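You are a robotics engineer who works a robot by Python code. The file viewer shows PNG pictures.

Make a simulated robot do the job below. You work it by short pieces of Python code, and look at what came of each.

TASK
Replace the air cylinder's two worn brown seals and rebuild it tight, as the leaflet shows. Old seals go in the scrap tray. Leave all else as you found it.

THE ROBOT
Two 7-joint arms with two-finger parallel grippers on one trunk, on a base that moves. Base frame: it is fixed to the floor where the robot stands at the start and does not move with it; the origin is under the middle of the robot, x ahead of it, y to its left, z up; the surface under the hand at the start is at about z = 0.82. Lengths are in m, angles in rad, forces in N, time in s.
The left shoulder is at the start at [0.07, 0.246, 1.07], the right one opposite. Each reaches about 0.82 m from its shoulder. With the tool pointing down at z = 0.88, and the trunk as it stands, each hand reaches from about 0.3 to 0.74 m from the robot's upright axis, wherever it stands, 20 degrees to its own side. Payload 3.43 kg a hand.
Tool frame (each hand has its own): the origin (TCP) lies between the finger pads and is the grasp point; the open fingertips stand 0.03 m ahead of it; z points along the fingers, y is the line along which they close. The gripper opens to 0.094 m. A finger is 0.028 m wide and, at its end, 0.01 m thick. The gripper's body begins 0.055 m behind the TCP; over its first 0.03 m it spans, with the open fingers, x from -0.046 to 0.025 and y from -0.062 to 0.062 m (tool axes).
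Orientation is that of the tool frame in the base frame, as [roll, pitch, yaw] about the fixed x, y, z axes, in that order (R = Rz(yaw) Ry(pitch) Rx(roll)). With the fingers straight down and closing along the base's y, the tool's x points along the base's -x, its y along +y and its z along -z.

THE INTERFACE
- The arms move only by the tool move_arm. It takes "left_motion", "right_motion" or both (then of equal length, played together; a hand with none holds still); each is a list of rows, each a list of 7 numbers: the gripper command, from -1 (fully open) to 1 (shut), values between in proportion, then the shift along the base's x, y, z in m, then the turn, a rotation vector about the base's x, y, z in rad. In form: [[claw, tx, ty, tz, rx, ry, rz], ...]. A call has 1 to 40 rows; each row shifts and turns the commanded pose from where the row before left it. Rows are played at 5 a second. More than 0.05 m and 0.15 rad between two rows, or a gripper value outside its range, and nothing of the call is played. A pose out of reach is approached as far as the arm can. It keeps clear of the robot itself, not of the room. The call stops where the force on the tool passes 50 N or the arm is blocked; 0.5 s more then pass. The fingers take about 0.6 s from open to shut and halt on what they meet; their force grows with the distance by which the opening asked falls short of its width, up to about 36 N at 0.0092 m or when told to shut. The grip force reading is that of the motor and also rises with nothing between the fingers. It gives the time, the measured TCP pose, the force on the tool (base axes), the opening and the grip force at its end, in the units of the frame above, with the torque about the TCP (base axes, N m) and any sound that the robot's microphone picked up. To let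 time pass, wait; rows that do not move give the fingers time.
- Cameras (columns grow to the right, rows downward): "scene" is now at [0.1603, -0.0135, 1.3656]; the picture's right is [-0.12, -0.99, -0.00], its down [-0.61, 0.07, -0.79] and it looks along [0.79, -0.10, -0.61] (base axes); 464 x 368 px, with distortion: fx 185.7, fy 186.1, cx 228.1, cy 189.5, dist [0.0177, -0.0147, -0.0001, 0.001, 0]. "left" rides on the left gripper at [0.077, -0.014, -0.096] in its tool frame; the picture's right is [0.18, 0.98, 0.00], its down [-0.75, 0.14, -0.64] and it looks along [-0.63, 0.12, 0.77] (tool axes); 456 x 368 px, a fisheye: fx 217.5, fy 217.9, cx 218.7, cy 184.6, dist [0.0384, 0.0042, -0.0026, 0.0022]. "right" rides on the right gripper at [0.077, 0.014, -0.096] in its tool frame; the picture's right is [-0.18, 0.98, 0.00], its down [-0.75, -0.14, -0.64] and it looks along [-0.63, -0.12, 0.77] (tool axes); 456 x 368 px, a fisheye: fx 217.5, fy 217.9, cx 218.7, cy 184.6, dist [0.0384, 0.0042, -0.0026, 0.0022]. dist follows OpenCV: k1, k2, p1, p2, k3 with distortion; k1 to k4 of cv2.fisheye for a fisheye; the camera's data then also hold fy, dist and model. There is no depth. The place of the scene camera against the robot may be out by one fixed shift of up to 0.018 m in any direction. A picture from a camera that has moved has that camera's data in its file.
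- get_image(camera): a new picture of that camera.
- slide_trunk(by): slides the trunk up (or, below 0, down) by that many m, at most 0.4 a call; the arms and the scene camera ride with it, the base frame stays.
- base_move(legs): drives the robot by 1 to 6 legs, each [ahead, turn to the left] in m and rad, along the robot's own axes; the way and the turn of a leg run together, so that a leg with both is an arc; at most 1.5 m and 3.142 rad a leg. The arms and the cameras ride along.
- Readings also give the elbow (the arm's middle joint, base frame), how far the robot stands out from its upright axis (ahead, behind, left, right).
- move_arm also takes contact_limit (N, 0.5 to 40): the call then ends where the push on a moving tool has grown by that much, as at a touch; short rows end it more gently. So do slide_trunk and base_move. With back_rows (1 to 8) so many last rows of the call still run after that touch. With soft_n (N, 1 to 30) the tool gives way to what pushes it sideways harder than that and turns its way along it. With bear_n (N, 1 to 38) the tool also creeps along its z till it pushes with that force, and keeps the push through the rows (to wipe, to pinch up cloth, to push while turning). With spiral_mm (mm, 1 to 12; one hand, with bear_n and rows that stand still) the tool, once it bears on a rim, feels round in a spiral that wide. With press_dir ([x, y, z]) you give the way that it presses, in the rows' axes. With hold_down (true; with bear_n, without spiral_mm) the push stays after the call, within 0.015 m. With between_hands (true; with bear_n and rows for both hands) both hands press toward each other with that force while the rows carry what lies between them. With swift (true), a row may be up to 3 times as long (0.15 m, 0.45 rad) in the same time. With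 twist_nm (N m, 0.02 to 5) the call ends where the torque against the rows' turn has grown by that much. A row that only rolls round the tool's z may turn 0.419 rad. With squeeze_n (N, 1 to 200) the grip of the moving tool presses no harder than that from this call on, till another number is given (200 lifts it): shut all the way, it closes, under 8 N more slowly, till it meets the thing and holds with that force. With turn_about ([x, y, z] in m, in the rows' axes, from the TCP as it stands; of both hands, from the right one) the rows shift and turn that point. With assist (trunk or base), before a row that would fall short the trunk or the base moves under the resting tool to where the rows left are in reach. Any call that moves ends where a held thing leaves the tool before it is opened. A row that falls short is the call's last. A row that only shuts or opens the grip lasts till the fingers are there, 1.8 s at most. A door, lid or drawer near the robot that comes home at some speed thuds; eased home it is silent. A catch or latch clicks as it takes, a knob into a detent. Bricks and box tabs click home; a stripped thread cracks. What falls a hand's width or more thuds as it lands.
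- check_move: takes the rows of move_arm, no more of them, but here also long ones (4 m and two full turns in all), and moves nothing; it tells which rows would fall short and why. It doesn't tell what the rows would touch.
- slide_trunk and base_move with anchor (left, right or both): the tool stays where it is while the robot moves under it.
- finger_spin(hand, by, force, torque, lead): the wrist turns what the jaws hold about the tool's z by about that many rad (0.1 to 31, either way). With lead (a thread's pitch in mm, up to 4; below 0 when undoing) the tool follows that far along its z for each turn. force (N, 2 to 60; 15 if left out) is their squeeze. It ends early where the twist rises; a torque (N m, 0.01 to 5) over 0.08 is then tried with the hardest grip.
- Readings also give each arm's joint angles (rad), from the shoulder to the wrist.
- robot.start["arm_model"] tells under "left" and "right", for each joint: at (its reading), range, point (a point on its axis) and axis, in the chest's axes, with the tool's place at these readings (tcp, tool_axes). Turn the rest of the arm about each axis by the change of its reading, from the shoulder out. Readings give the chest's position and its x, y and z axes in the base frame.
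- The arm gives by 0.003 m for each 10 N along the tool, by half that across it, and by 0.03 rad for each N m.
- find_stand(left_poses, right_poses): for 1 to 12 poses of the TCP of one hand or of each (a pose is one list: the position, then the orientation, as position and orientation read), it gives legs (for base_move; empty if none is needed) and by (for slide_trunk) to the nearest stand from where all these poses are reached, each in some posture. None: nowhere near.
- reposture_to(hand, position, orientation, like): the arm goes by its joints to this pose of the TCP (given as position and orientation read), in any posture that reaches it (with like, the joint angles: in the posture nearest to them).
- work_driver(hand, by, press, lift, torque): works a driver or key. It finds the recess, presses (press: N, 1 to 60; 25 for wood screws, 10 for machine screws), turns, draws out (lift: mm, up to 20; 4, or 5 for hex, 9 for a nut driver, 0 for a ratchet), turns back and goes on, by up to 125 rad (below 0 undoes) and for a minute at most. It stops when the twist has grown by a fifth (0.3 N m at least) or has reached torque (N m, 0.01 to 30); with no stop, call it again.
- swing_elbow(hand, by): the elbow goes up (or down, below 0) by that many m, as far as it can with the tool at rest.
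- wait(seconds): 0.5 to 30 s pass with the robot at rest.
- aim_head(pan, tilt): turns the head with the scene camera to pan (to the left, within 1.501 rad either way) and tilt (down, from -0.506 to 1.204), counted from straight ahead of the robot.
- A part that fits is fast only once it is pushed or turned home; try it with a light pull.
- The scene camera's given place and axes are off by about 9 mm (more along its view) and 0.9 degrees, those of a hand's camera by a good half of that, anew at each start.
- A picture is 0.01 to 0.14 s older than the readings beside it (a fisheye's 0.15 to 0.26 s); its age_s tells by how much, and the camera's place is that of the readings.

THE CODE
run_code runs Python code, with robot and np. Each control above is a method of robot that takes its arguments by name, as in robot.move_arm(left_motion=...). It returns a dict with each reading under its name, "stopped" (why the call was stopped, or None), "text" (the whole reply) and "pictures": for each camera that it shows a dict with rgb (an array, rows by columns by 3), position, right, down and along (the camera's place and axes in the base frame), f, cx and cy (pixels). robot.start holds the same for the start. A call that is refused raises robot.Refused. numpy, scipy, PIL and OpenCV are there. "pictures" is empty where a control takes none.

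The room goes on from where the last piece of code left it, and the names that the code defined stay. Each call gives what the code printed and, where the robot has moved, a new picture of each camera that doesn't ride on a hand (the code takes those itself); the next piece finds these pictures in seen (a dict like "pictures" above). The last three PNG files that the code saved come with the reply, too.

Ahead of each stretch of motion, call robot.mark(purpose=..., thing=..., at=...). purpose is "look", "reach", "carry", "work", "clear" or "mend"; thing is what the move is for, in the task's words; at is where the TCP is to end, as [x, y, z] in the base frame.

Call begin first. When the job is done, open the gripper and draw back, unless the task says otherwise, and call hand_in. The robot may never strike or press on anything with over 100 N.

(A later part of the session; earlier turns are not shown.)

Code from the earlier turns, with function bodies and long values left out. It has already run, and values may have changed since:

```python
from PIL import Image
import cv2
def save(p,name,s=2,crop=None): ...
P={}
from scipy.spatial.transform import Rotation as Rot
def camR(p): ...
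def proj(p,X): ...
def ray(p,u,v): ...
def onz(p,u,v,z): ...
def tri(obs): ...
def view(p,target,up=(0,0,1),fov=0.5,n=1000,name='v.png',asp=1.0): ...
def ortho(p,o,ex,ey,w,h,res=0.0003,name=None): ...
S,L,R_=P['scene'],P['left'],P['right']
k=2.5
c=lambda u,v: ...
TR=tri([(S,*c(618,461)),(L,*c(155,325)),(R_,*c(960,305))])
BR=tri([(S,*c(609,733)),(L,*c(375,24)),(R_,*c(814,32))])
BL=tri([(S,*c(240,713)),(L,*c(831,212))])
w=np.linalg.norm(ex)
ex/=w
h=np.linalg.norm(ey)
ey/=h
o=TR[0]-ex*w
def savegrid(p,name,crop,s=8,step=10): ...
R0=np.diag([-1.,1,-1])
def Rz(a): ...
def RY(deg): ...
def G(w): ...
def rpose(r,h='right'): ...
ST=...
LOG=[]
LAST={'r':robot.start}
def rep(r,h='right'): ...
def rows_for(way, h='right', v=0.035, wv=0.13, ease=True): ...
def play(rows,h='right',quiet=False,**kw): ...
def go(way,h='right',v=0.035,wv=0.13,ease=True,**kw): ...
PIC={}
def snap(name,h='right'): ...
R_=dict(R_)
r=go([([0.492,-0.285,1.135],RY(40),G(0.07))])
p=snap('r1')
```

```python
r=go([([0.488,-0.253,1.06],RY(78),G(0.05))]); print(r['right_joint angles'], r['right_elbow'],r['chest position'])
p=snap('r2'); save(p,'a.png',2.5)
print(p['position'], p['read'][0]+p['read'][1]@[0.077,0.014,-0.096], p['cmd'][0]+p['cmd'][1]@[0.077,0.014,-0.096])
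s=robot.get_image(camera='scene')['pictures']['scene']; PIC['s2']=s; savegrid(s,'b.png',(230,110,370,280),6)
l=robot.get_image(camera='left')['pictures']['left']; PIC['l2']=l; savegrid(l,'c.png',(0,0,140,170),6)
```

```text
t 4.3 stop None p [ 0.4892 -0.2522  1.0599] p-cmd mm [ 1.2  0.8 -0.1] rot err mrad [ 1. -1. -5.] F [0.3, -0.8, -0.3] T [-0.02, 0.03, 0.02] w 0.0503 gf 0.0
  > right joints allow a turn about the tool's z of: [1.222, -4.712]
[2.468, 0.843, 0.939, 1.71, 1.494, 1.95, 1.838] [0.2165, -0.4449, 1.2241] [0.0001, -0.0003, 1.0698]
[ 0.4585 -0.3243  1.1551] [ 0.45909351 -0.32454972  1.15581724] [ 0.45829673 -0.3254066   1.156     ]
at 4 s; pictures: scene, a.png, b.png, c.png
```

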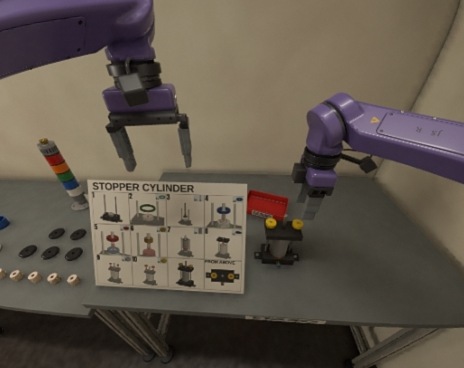

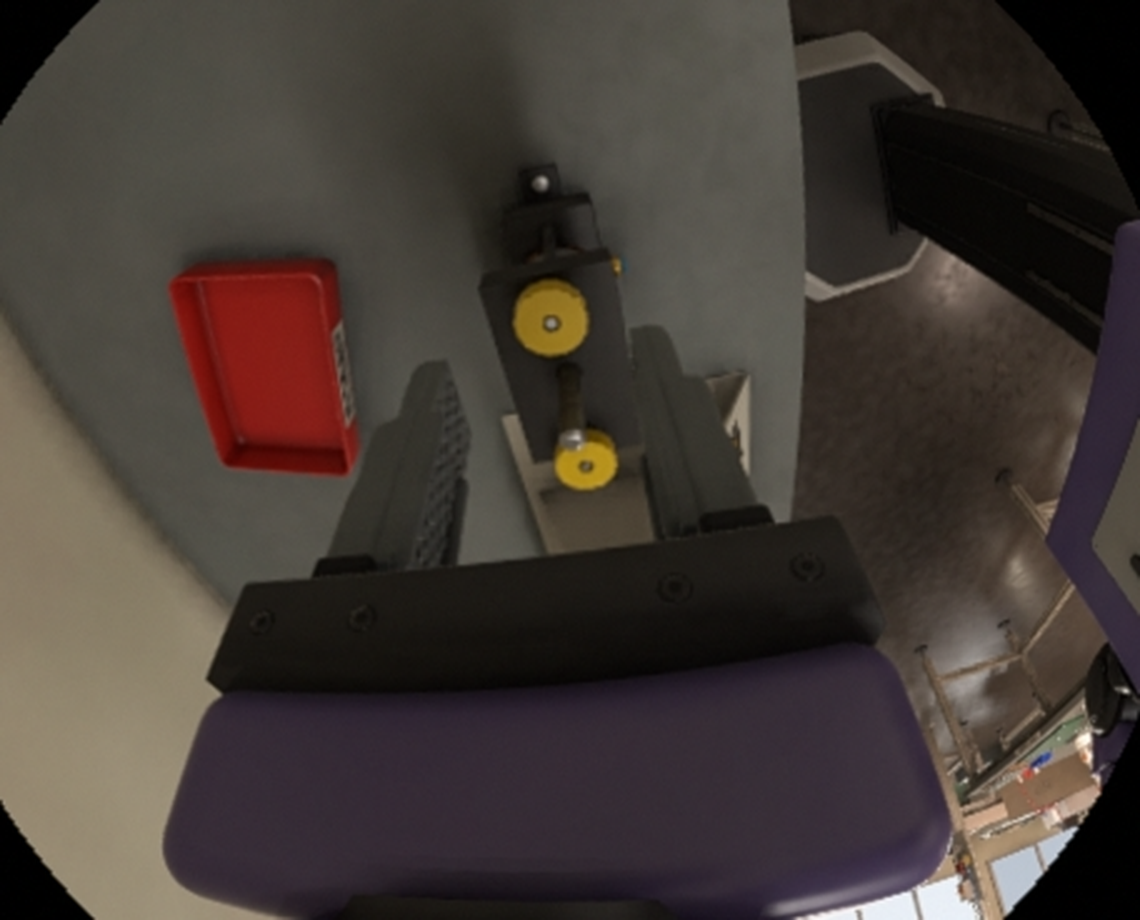

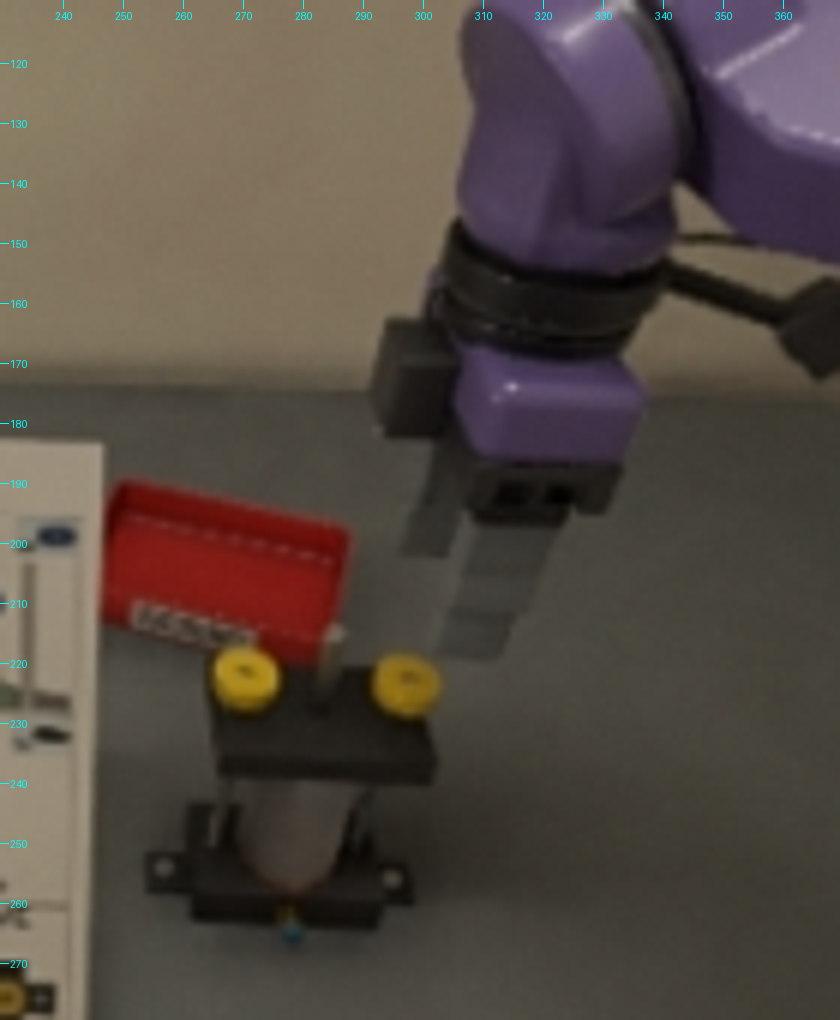

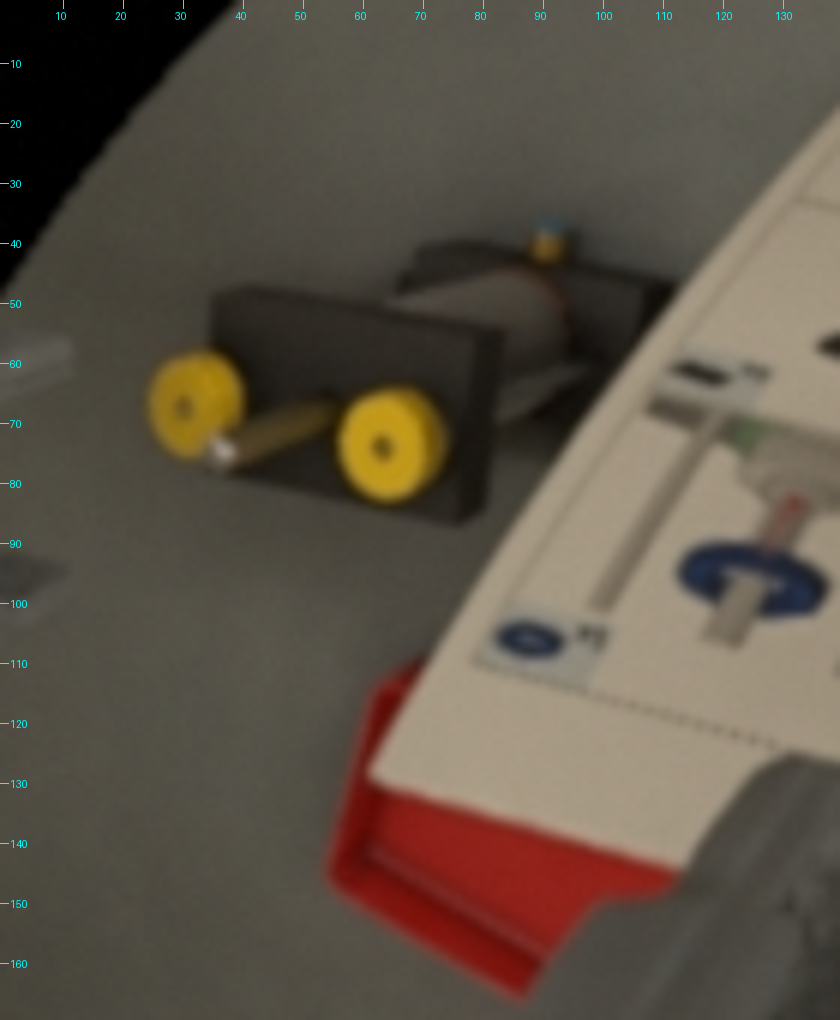

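```python
for n in ['r0','r1','r2']:
    p=PIC[n]
    for k_ in ['cmd','read']:
        t,R=p[k_]; print(n,k_,np.round(R.T@(p['position']-t)*1e3,1),np.round(Rot.from_matrix(R.T@camR(p)).as_rotvec()*1e3,0))
def savegrid(p,name,crop,s=8,step=10,gam=1.0,pts=None,lines=None):
    from PIL import ImageDraw
    a=(255*(p['rgb']/255.)**gam).astype('uint8')
    im=Image.fromarray(a).crop(crop); im=im.resize((im.width*s,im.height*s),Image.BICUBIC)
    d=ImageDraw.Draw(im)
    for u in range((crop[0]//step+1)*step,crop[2],step):
        x=(u-crop[0]+.5)*s; d.line([x,0,x,8],fill='cyan'); d.text((x-8,10),str(u),fill='cyan')
    for v in range((crop[1]//step+1)*step,crop[3],step):
        y=(v-crop[1]+.5)*s; d.line([0,y,8,y],fill='cyan'); d.text((10,y-5),str(v),fill='cyan')
    f=lambda q:((q[0]-crop[0]+.5)*s,(q[1]-crop[1]+.5)*s)
    if pts is not None:
        for q in pts:
            x,y=f(q); d.line([x-5,y,x+5,y],fill='magenta'); d.line([x,y-5,x,y+5],fill='magenta')
    if lines is not None:
        for l in lines:
            for q in l:
                x,y=f(q); d.ellipse([x-1,y-1,x+1,y+1],fill='magenta')
    im.save(name)
savegrid(PIC['r1'],'a.png',(210,60,340,160),10,gam=.7)
savegrid(PIC['r2'],'b.png',(160,55,310,205),8,gam=.7)
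savegrid(PIC['r2'],'c.png',(60,95,200,200),8,gam=.7)
```

```text
r0 cmd [ 77.7  15.9 -96.2] [-507. -608. 1678.]
r0 read [ 78.6  16.5 -95.2] [-507. -607. 1678.]
r1 cmd [ 76.2  14.6 -95.4] [-506. -609. 1677.]
r1 read [ 77.2  14.4 -94.5] [-508. -610. 1679.]
r2 cmd [ 75.9  14.  -95.1] [-506. -609. 1679.]
r2 read [ 76.9  14.6 -95.3] [-507. -606. 1675.]
at 4 s; pictures: a.png, b.png, c.png
```

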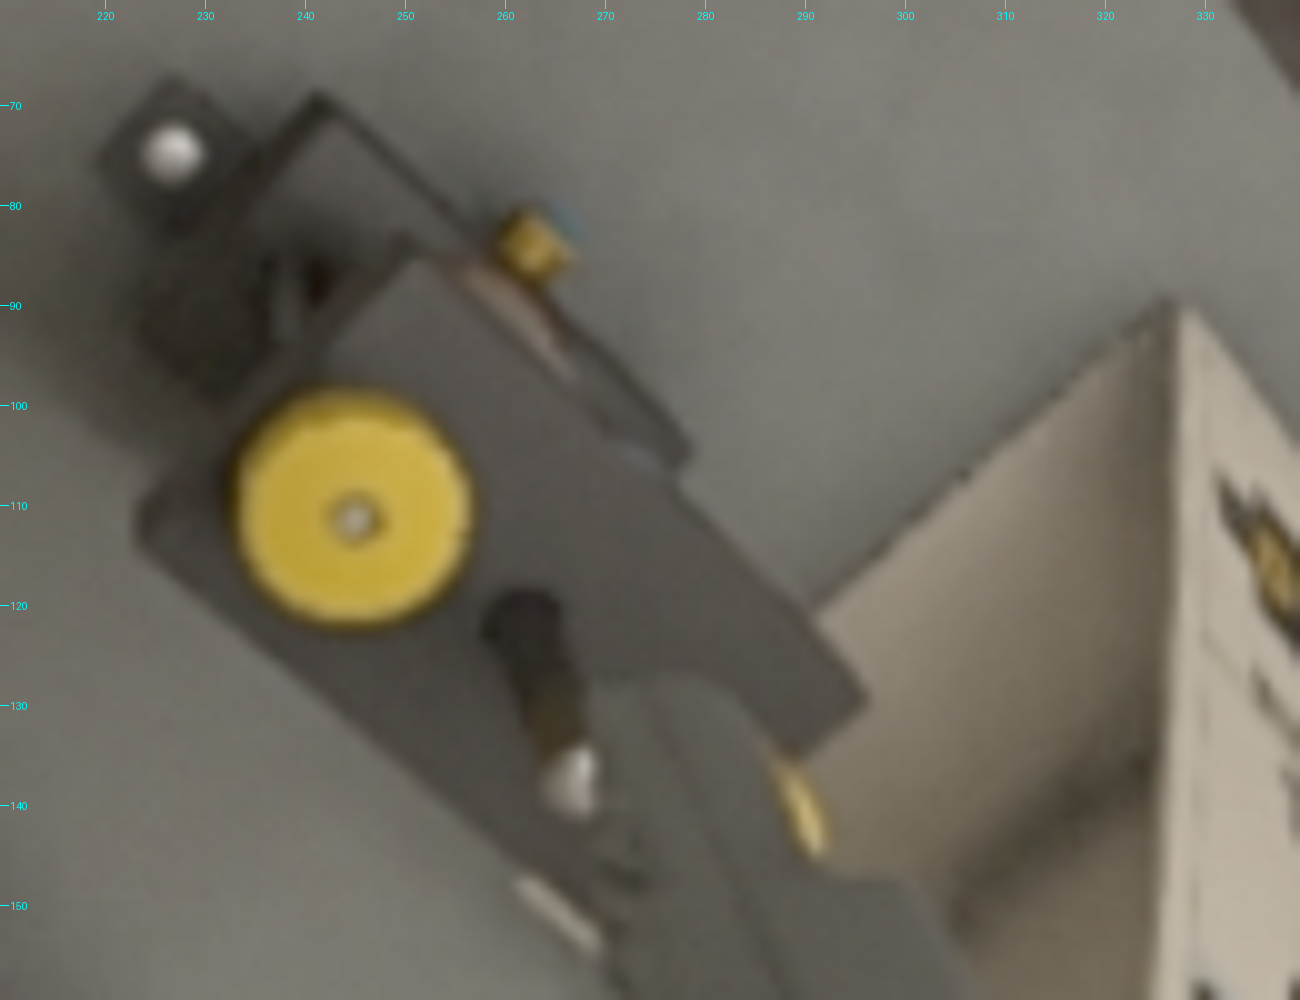

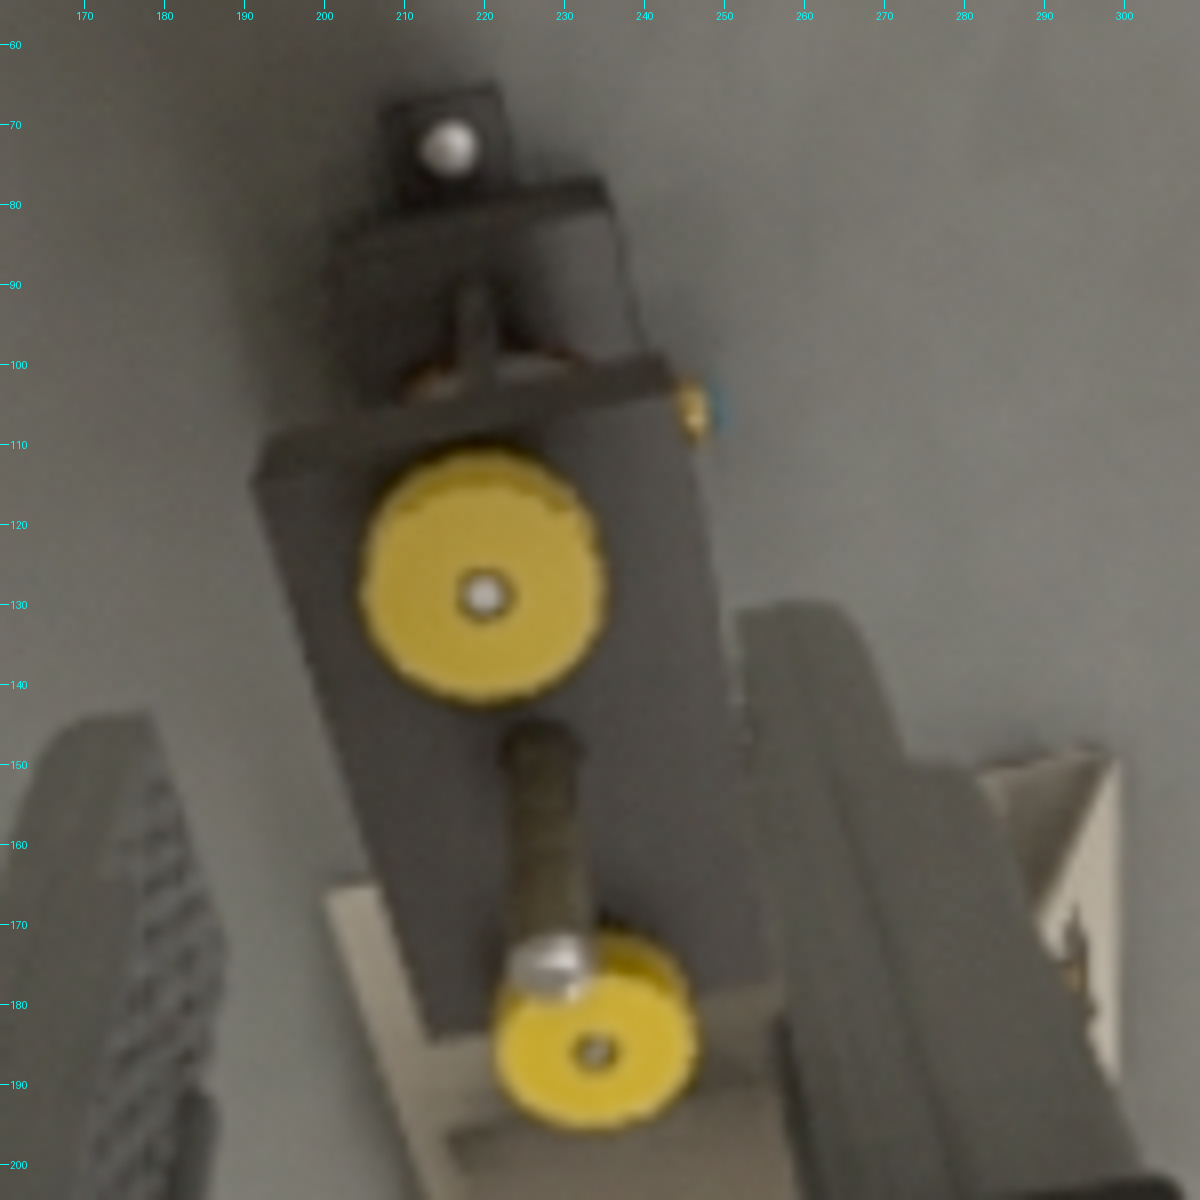

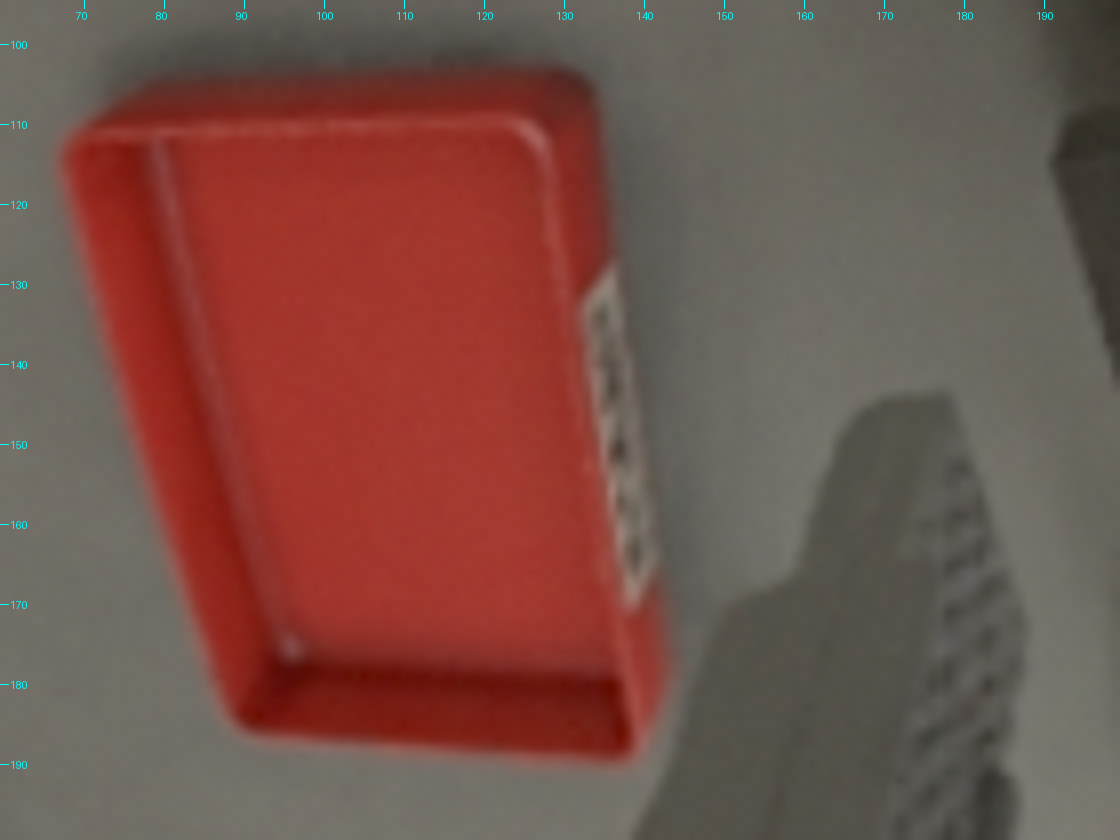

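```python
savegrid(PIC['r0'],'a.png',(120,115,320,190),8,gam=.7)
savegrid(PIC['r1'],'b.png',(130,115,330,215),8,gam=.7)
savegrid(PIC['r1'],'c.png',(75,195,365,285),6,gam=.5)
```

```text
at 4 s; pictures: a.png, b.png, c.png
```

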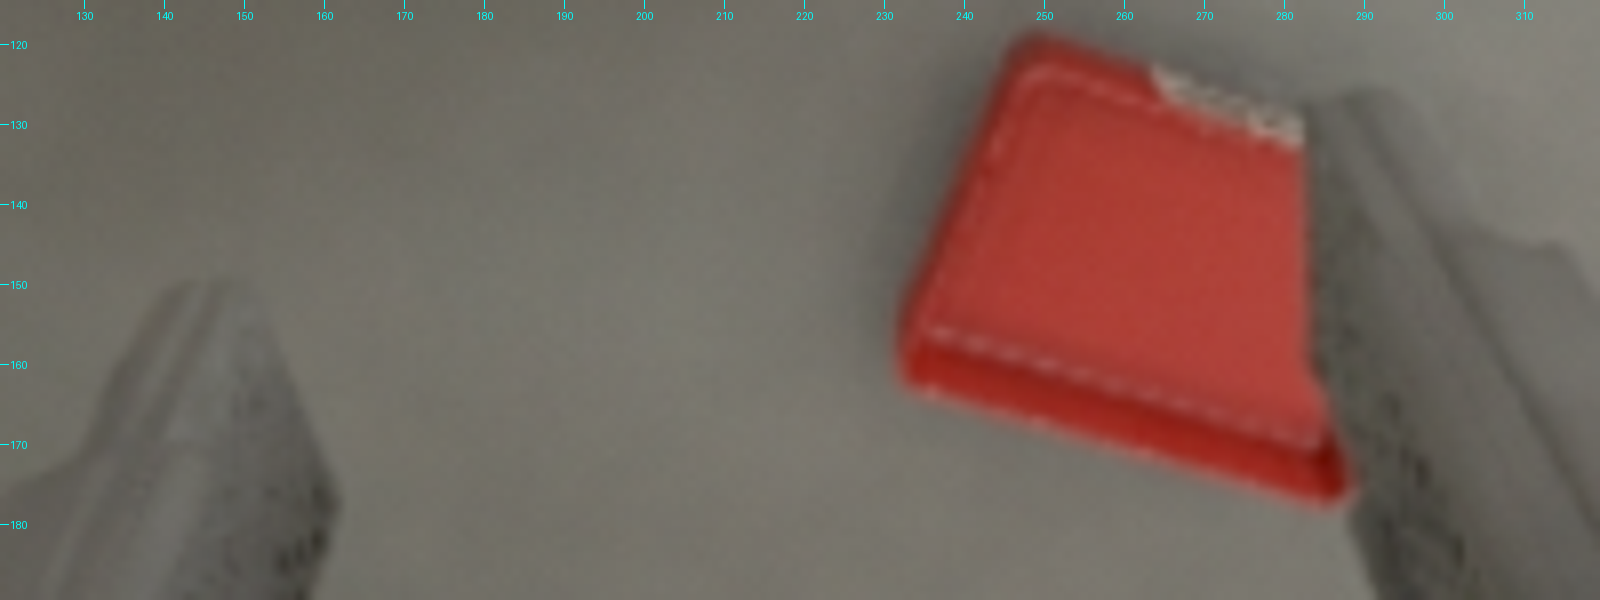

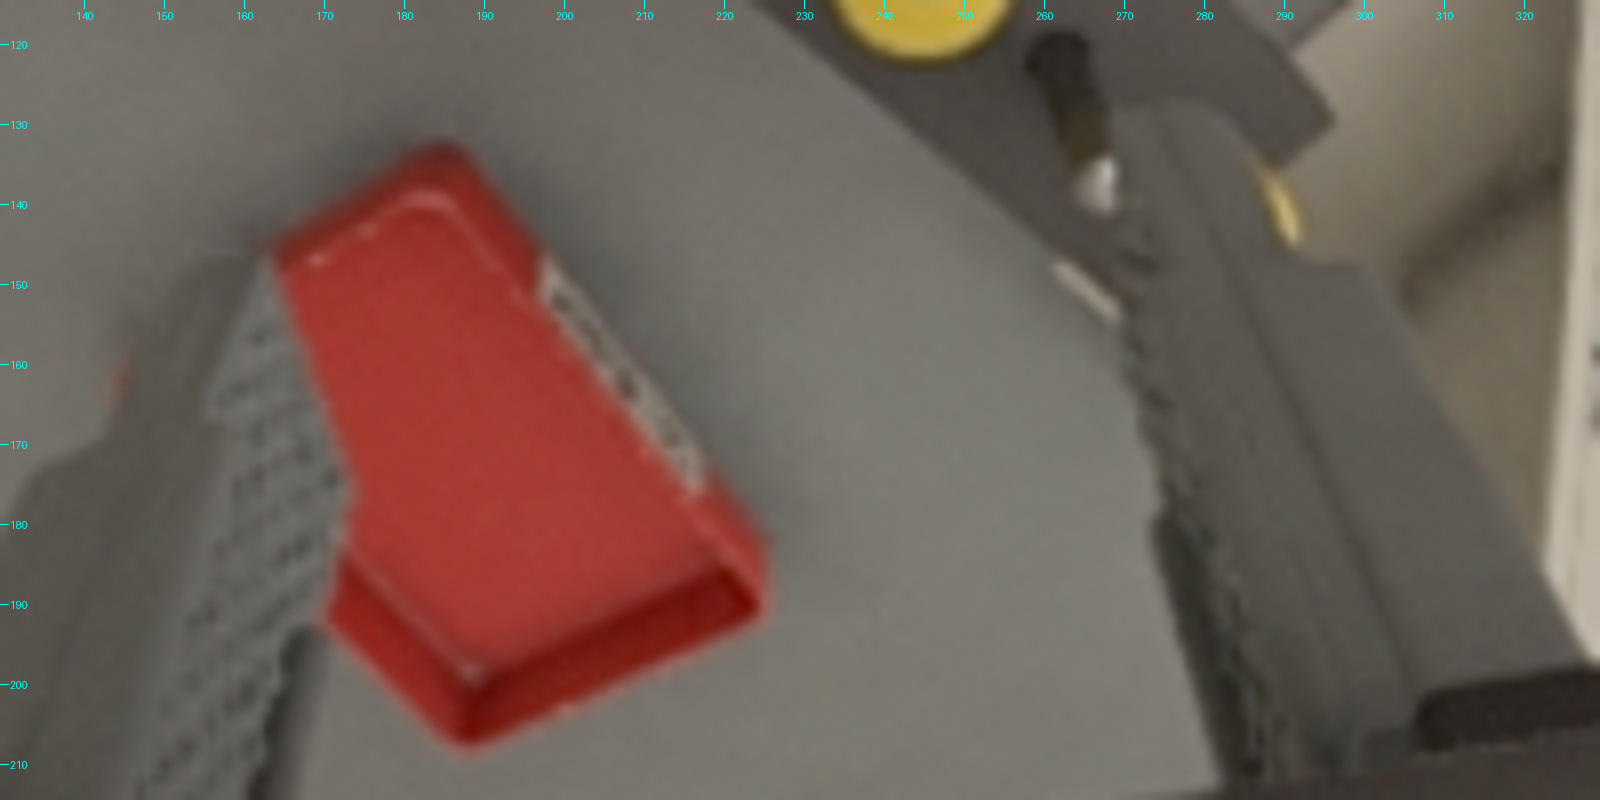

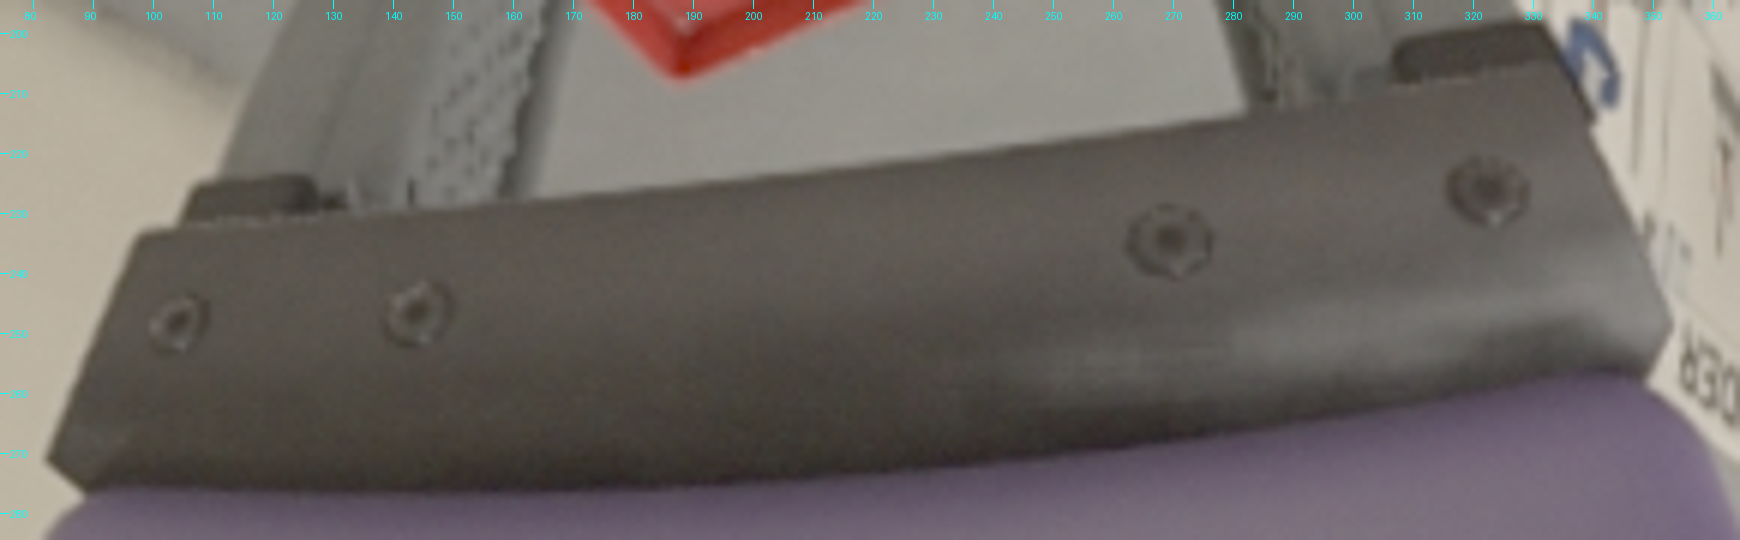

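```python
from scipy.optimize import least_squares
AM=robot.start['arm_model']
def fk(q,h='right',chest=(0,-0.0004,1.0698),joints=False):
    m=AM[h]; T=np.eye(4); pts=[]
    for i in range(7):
        a=np.array(m['axis'][i]); a=a/np.linalg.norm(a); pt=np.array(m['point'][i])
        pts.append((T@np.r_[pt,1])[:3]+chest)
        Rm=Rot.from_rotvec(a*(q[i]-m['at'][i])).as_matrix(); A=np.eye(4); A[:3,:3]=Rm; A[:3,3]=pt-Rm@pt; T=T@A
    p=(T@np.r_[m['tcp'],1])[:3]+chest
    if joints: return np.array(pts+[p])
    return p,T[:3,:3]@np.array(m['tool_axes']).T
tn=np.array([0.0768,0.0143,-0.0955]); Rn=Rot.from_rotvec([-0.5063,-0.6087,1.678]).as_matrix()
PIC['r0']['q']=robot.start['right_joint angles']; PIC['r0']['w']=0.094
def toolpose(p):
    R=Rot.from_matrix(camR(p)).as_matrix()@Rn.T; return p['position']-R@tn,R
for n in ['r0','r1','r2']:
    p=PIC[n]; t,R=toolpose(p); print(n,'cam',np.round((t-p['cmd'][0])*1e3,1),'read',np.round((p['read'][0]-p['cmd'][0])*1e3,1),'fk',np.round((fk(p['q'])[0]-p['cmd'][0])*1e3,1))
OBS={'nutR':{'r0':(272.7,70.5),'r1':(245.0,111.3),'r2':(219.9,128.7)},
'nutL':{'r0':(315.9,75.2),'r2':(233.9,186.0)},
'rod':{'r0':(300.7,76.0),'r2':(228.2,175.5)},
'boltR':{'r0':(245.7,57.1),'r1':(226.8,74.8),'r2':(215.7,72.9)},
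'lfF':{'r1':(327.5,89.3),'r2':(298.8,148.8),'r0':(324.9,12.3)},
'lfB':{'r0':(311.8,93.0),'r2':(200,165.5)},
'cap1':{'r0':(261,83.5),'r1':(223.3,113.5),'r2':(190.8,114.7)},
'cap2':{'r0':(319.3,57.8),'r1':(296.5,129.5)},
'cap3':{'r0':(314.3,88),'r2':(213,184.8)},
'tray1':{'r0':(248.7,123.0),'r1':(182.3,139.3),'r2':(126.3,111.0)},
'tray2':{'r1':(188.5,198.3),'r2':(96,176),'r0':(284,170.5)},
}
# finger features: (name,side,width,u,v)
FO=[('tipA',-1,0.0503,178.3,143.3),('tipA',1,0.0503,251.3,130.5),('tipA',-1,0.094,150.3,149.0),('tipA',1,0.094,282.0,127.3),('tipA',-1,0.07,163,146),
('tipB',-1,0.0503,187.8,173),('tipB',-1,0.07,174.3,175.5),('tipB',-1,0.094,162.3,177.5),('tipB',1,0.094,283.3,160.5),
('s1',-1,0,104.3,248.0),('s1',1,0,322.5,226),('s2',-1,0,144,246.3),('s2',1,0,269.5,234.3),('c1',-1,0,82.5,270.8),('c1',1,0,353.3,248.3)]
F0={'tipA':[0.01,0,0.03],'tipB':[-0.01,0,0.03],'s1':[0.025,0.04,-0.06],'s2':[0.025,0.022,-0.06],'c1':[0.025,0.05,-0.068]}
MOUNT={'t':tn.copy(),'R':Rn.copy()}
def mk(p,t,R,mt=None,mR=None):
    mt=MOUNT['t'] if mt is None else mt; mR=MOUNT['R'] if mR is None else mR
    q=dict(p); C=R@mR; q['position']=t+R@mt; q['right'],q['down'],q['along']=C.T; return q
def prior(p):
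    t,R=toolpose(p); return (t*0.5+p['read'][0]*0.5),R
POSE={}; PT={}
def cal(n):
    p=PIC[n] if isinstance(n,str) else n
    t,R=POSE[n] if isinstance(n,str) and n in POSE else prior(p)
    return mk(p,t,R)
def BA(extra=None,verbose=True):
    names=sorted({n for o in OBS.values() for n in o}); pn=list(OBS); fn=list(F0)
    x0=np.r_[np.zeros(6),np.zeros(6*len(names)),np.concatenate([PT[k] if k in PT else tri([(cal(n),*uv) for n,uv in OBS[k].items()])[0] for k in pn]),np.concatenate([F0[k] for k in fn])]
    pri={n:prior(PIC[n]) for n in names}
    def un(x):
        mt=tn+x[:3]; mR=Rot.from_rotvec(x[3:6]).as_matrix()@Rn
        po={n:(pri[n][0]+x[6+6*i:9+6*i],Rot.from_rotvec(x[9+6*i:12+6*i]).as_matrix()@pri[n][1]) for i,n in enumerate(names)}
        o=6+6*len(names); pt={k:x[o+3*i:o+3*i+3] for i,k in enumerate(pn)}; o+=3*len(pn)
        f={k:x[o+3*i:o+3*i+3] for i,k in enumerate(fn)}
        return mt,mR,po,pt,f
    def res(x,show=False):
        mt,mR,po,pt,f=un(x); r=[x[:3]/0.003,x[3:6]/0.006]
        for i,n in enumerate(names): r+=[x[6+6*i:9+6*i]/0.0005,x[9+6*i:12+6*i]/0.0012]
        cams={n:mk(PIC[n],*po[n],mt,mR) for n in names}
        for k in pn:
            e={n:proj(cams[n],pt[k])[0]-uv for n,uv in OBS[k].items()}
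            r+=[v/0.4 for v in e.values()]
            if show: print(k,np.round(pt[k],4),{n:np.round(v,1).tolist() for n,v in e.items()})
        ct=mk(PIC['r0'],np.zeros(3),np.eye(3),mt,mR)
        for k,sd,w,u,v in FO:
            e=proj(ct,[f[k][0],sd*(f[k][1]+w/2),f[k][2]])[0]-(u,v); r.append(e/0.6)
            if show: print(k,sd,w,np.round(e,1),end='; ')
        r.append([(f['tipA'][0]+f['tipB'][0])/0.0005,(f['tipA'][2]-0.03)/0.001,(f['tipB'][2]-0.03)/0.001,f['tipA'][1]/0.001,(f['tipA'][1]-f['tipB'][1])/0.0003,(f['s1'][0]-0.025)/0.002,(f['s2'][0]-f['s1'][0])/0.0002,(f['c1'][0]-0.025)/0.002])
        if extra: r.append(extra(pt))
        if show: print('\n',{k:np.round(v,4).tolist() for k,v in f.items()})
        return np.concatenate(r)
    s=least_squares(res,x0,x_scale=0.001,loss='soft_l1',f_scale=2)
    mt,mR,po,pt,f=un(s.x); MOUNT['t'],MOUNT['R']=mt,mR; POSE.update(po); PT.update(pt)
    sd=np.sqrt(np.diag(np.linalg.pinv(s.jac.T@s.jac)))
    if verbose: res(s.x,True)
    print('mount',np.round(s.x[:6]*1e3,1),'sd',np.round(sd[:6]*1e3,1),'cost',s.cost)
    o=6+6*len(names); print({k:np.round(sd[o+3*i:o+3*i+3]*1e3,1).tolist() for i,k in enumerate(pn[:3])})
    print({n:np.round(s.x[6+6*i:12+6*i]*1e3,1).tolist() for i,n in enumerate(names)})
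ex1=lambda pt:[(pt['cap1'][2]-pt['cap2'][2])/0.0005,(pt['cap1'][2]-pt['cap3'][2])/0.0005,(pt['nutR'][2]-pt['nutL'][2])/0.0005]
BA(ex1)
```

```text
r0 cam [-0.9  1.7  0.7] read [ 0.9 -0.7  1. ] fk [-0.7  0.4 -0.6]
r1 cam [ 0.3  0.5 -0.1] read [0.5 0.7 0.8] fk [ 0.9 -0.6 -0. ]
r2 cam [ 0.5  0.8 -0.4] read [ 1.2  0.8 -0.1] fk [ 0.8 -0.7 -0.9]
nutR [ 0.4892 -0.2464  0.9731] {'r0': [0.1, 0.2], 'r1': [-0.2, -0.1], 'r2': [0.2, 0.0]}
nutL [ 0.5019 -0.1741  0.9731] {'r0': [0.0, -0.2], 'r2': [-0.1, 0.0]}
rod [ 0.4958 -0.2098  0.9995] {'r0': [0.0, 0.2], 'r2': [0.1, -0.1]}
boltR [ 0.4866 -0.2686  0.7974] {'r0': [0.4, 0.6], 'r1': [-0.0, -0.2], 'r2': [0.2, -0.2]}
lfF [ 0.3915 -0.0768  0.8055] {'r1': [0.0, -0.4], 'r2': [-0.7, 1.1], 'r0': [-0.4, -0.6]}
lfB [ 0.5873 -0.1148  0.8045] {'r0': [0.0, -0.4], 'r2': [-0.3, 0.1]}
cap1 [ 0.5142 -0.2638  0.9504] {'r0': [0.1, 0.3], 'r1': [-0.2, 0.5], 'r2': [0.5, -0.4]}
cap2 [ 0.4771 -0.1576  0.9504] {'r0': [0.2, 0.0], 'r1': [-0.1, -0.1]}
cap3 [ 0.5312 -0.1678  0.9503] {'r0': [-0.1, 0.1], 'r2': [0.1, 0.0]}
tray1 [ 0.6126 -0.2896  0.8876] {'r0': [-0.2, -0.0], 'r1': [0.9, -0.1], 'r2': [-0.4, -0.1]}
tray2 [ 0.7956 -0.1986  0.8306] {'r1': [0.8, 0.9], 'r2': [-0.8, -0.6], 'r0': [0.1, -0.7]}
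tipA -1 0.0503 [-0.6  0. ]; tipA 1 0.0503 [0.  0.7]; tipA -1 0.094 [-0.3 -0.2]; tipA 1 0.094 [ 0.3 -0.2]; tipA -1 0.07 [ 1.9 -0.2]; tipB -1 0.0503 [-0.2  0.7]; tipB -1 0.07 [1.4 0. ]; tipB -1 0.094 [-0.5  0.2]; tipB 1 0.094 [-0.3 -0.7]; s1 -1 0 [-0.1  0.1]; s1 1 0 [-0.1 -0.1]; s2 -1 0 [0.  0.1]; s2 1 0 [-0.  -0.1]; c1 -1 0 [-0.2  0.2]; c1 1 0 [-0.2 -0.2]; 
 {'tipA': [0.0139, 0.0011, 0.0303], 'tipB': [-0.0137, 0.0012, 0.0303], 's1': [0.0232, 0.0402, -0.0629], 's2': [0.0233, 0.0221, -0.0629], 'c1': [0.0226, 0.0476, -0.0732]}
mount [  4.7   1.6 -10.1   0.9   7.   -5.9] sd [1.2 0.6 1.5 2.4 3.5 3.5] cost 46.002462390067834
{'nutR': [0.8, 1.1, 3.1], 'nutL': [1.0, 2.0, 3.1], 'rod': [0.9, 1.7, 3.0]}
{'r0': [0.1, 0.3, -0.0, 0.3, 0.5, 0.7], 'r1': [0.0, 0.3, 0.1, 0.6, -0.1, 1.5], 'r2': [-0.1, -0.7, -0.0, -0.5, -0.5, -4.3]}
at 4 s; pictures: none, as the robot has not moved
```

```python
def settle(t=0.5,h='right',quiet=True):
    r=robot.wait(seconds=t); LAST['r']=r
    if not quiet: rep(r,h)
    return r
r=settle(quiet=False)
p=snap('r2b'); print(p['age_s'],p['position'],PIC['r2']['position'],p['along'],PIC['r2']['along'],p['right'],PIC['r2']['right'],p['q'],PIC['r2']['q'])
savegrid(p,'b.png',(160,55,310,205),8,gam=.7)
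d=np.abs(p['rgb'].astype(int)-PIC['r2']['rgb'].astype(int)).clip(0,60)*4
Image.fromarray(d.astype('uint8')).resize((912,736)).save('a.png')
```

```text
t 4.8 stop None p [ 0.4892 -0.2523  1.0601] p-cmd mm [1.2 0.7 0.1] rot err mrad [ 1. -2. -5.] F [0.4, 0.1, 0.0] T [0.01, 0.0, 0.02] w 0.0503 gf 0.1
0.188 [ 0.4584 -0.3245  1.1552] [ 0.4585 -0.3243  1.1551] [ 0.2483  0.5928 -0.7661] [ 0.2473  0.5925 -0.7667] [-0.9217  0.3879  0.0014] [-0.9222  0.3867  0.0014] [2.468, 0.843, 0.939, 1.71, 1.494, 1.95, 1.838] [2.468, 0.843, 0.939, 1.71, 1.494, 1.95, 1.838]
at 5 s; pictures: scene, b.png, a.png
```

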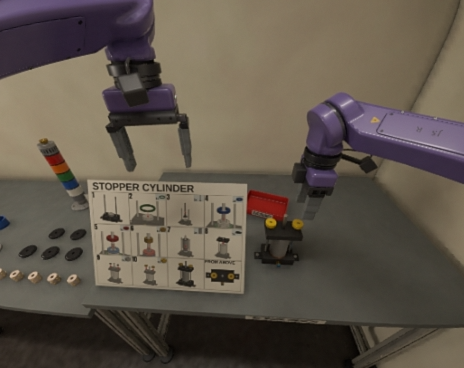

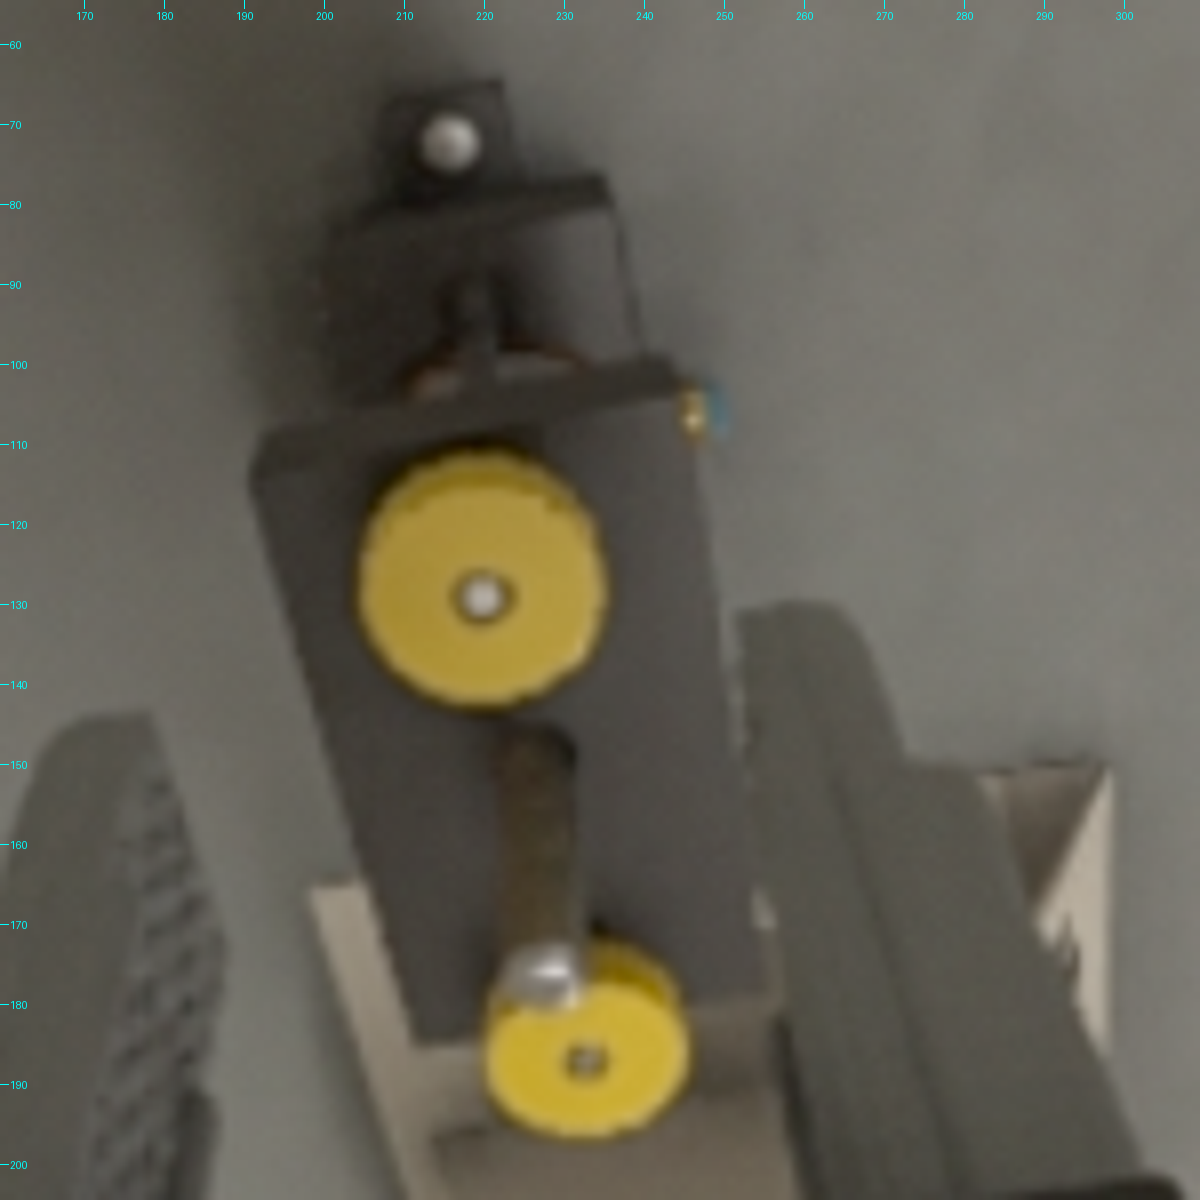

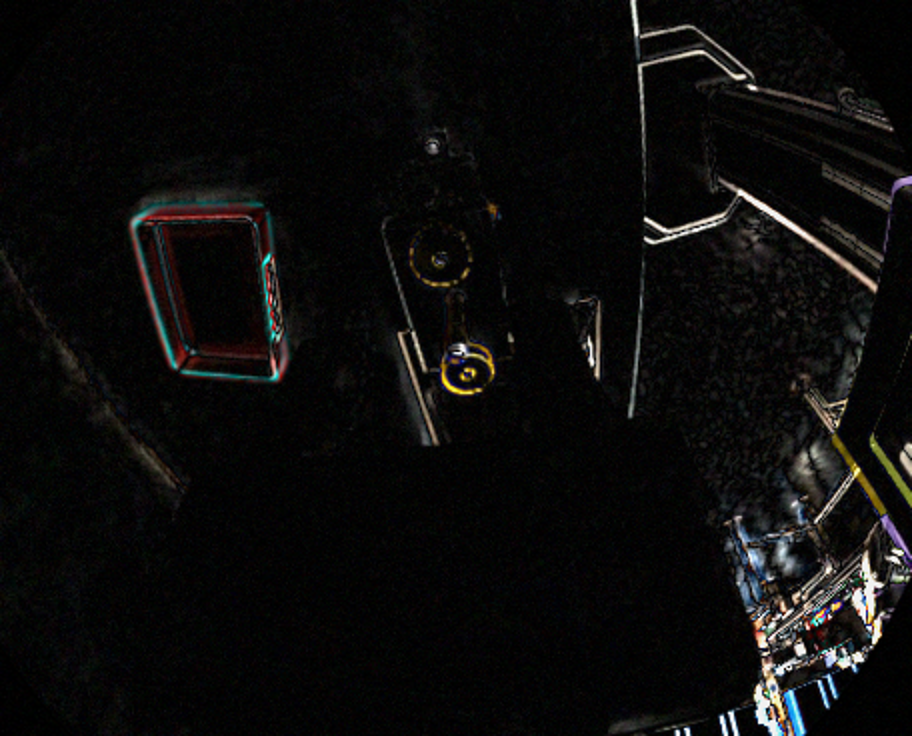

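```python
def look(name,h='right'):
    settle(0.5,h); return snap(name,h)
for k in OBS: OBS[k].pop('r2',None); OBS[k].pop('r1',None)
OBS['nutR']['r2b']=(219.7,129.0); OBS['nutL']['r2b']=(232.7,187.0); OBS['rod']['r2b']=(227.3,176.6); OBS['boltR']['r2b']=(215.8,72.3)
OBS['lfF']['r2b']=(298,150.3); OBS['lfB']['r2b']=(198.2,165.2); OBS['cap1']['r2b']=(190.6,114.2); OBS['cap3']['r2b']=(211.3,185.2)
for k in ['cap2','tray1','tray2']: OBS.pop(k)
FO=[f for f in FO if f[2]!=0.07]
POSE.clear(); PT.clear()
ex1=lambda pt:[(pt['cap1'][2]-pt['cap3'][2])/0.0005,(pt['nutR'][2]-pt['nutL'][2])/0.0005]
BA(ex1)
```

```text
nutR [ 0.4887 -0.2488  0.9812] {'r0': [0.1, -0.1], 'r2b': [-0.1, -0.1]}
nutL [ 0.5019 -0.1786  0.9812] {'r0': [-0.1, -0.0], 'r2b': [0.0, 0.1]}
rod [ 0.4958 -0.2129  1.006 ] {'r0': [0.0, 0.2], 'r2b': [0.1, -0.1]}
boltR [ 0.4843 -0.2724  0.8291] {'r0': [0.2, 0.3], 'r2b': [0.1, -0.2]}
lfF [ 0.3961 -0.0863  0.8238] {'r0': [-0.2, -0.3], 'r2b': [-0.2, 0.2]}
lfB [ 0.5876 -0.1189  0.8126] {'r0': [0.0, -0.3], 'r2b': [-0.2, 0.1]}
cap1 [ 0.5135 -0.2651  0.9572] {'r0': [0.3, -0.1], 'r2b': [-0.1, -0.1]}
cap3 [ 0.5312 -0.1717  0.9572] {'r0': [-0.2, 0.2], 'r2b': [0.2, 0.0]}
tipA -1 0.0503 [ 0.1 -0.1]; tipA 1 0.0503 [-0.1  0.7]; tipA -1 0.094 [ 0.  -0.3]; tipA 1 0.094 [ 0.4 -0.2]; tipB -1 0.0503 [0.4 0.6]; tipB -1 0.094 [-0.2  0.2]; tipB 1 0.094 [-0.2 -0.6]; s1 -1 0 [-0.1  0.1]; s1 1 0 [-0.1 -0.1]; s2 -1 0 [0.  0.1]; s2 1 0 [ 0.  -0.1]; c1 -1 0 [-0.1  0.2]; c1 1 0 [-0.1 -0.2]; 
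 {'tipA': [0.0137, 0.0006, 0.0303], 'tipB': [-0.0136, 0.0006, 0.0302], 's1': [0.0241, 0.0395, -0.0624], 's2': [0.0241, 0.0217, -0.0623], 'c1': [0.0234, 0.0467, -0.0724]}
mount [ 4.6  1.3 -8.4  1.2  1.6 -5.9] sd [1.1 0.6 1.4 2.3 3.7 3.5] cost 10.973539696645613
{'nutR': [0.8, 1.3, 3.3], 'nutL': [0.9, 2.2, 3.3], 'rod': [0.9, 1.7, 3.0]}
{'r0': [0.0, 0.2, -0.0, 0.3, 0.2, 0.3], 'r2b': [-0.0, -0.2, 0.0, -0.0, -0.2, -0.3]}
at 5 s; pictures: none, as the robot has not moved
```

```python
def camtool(): return mk(PIC['r0'],np.zeros(3),np.eye(3))
def onplane(p,u,v,n,d):
    D=ray(p,u,v); n=np.array(n,float); return p['position']+D*(d-p['position']@n)/(D@n)
ct=camtool()
for q in [(251.3,130.5),(264,130.5),(273,150.5),(282,151),(303,201)]: print(q,np.round(onplane(ct,*q,[1,0,0],0.0137)*1e3,1))
r=go([([0.4885,-0.2493,1.026],RY(35),G(0.042))])
p=look('r3'); savegrid(p,'a.png',(150,80,310,230),8,gam=.7,pts=proj(cal('r3'),list(PT.values())))
save(p,'b.png',2)
```

```text
(251.3, 130.5) [13.7 25.9 31.4]
(264, 130.5) [13.7 34.3 28.8]
(273, 150.5) [13.7 35.   2.3]
(282, 151) [13.7 39.9  0.5]
(303, 201) [ 13.7  39.9 -40.2]
t 6.8 stop None p [ 0.4897 -0.2489  1.0244] p-cmd mm [ 1.2  0.4 -1.6] rot err mrad [-0. -0. -1.] F [0.1, 0.0, 0.1] T [0.03, 0.0, -0.03] w 0.0427 gf 0.2
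  > right joints allow a turn about the tool's z of: [0.349, -5.585]
at 7 s; pictures: scene, a.png, b.png
```

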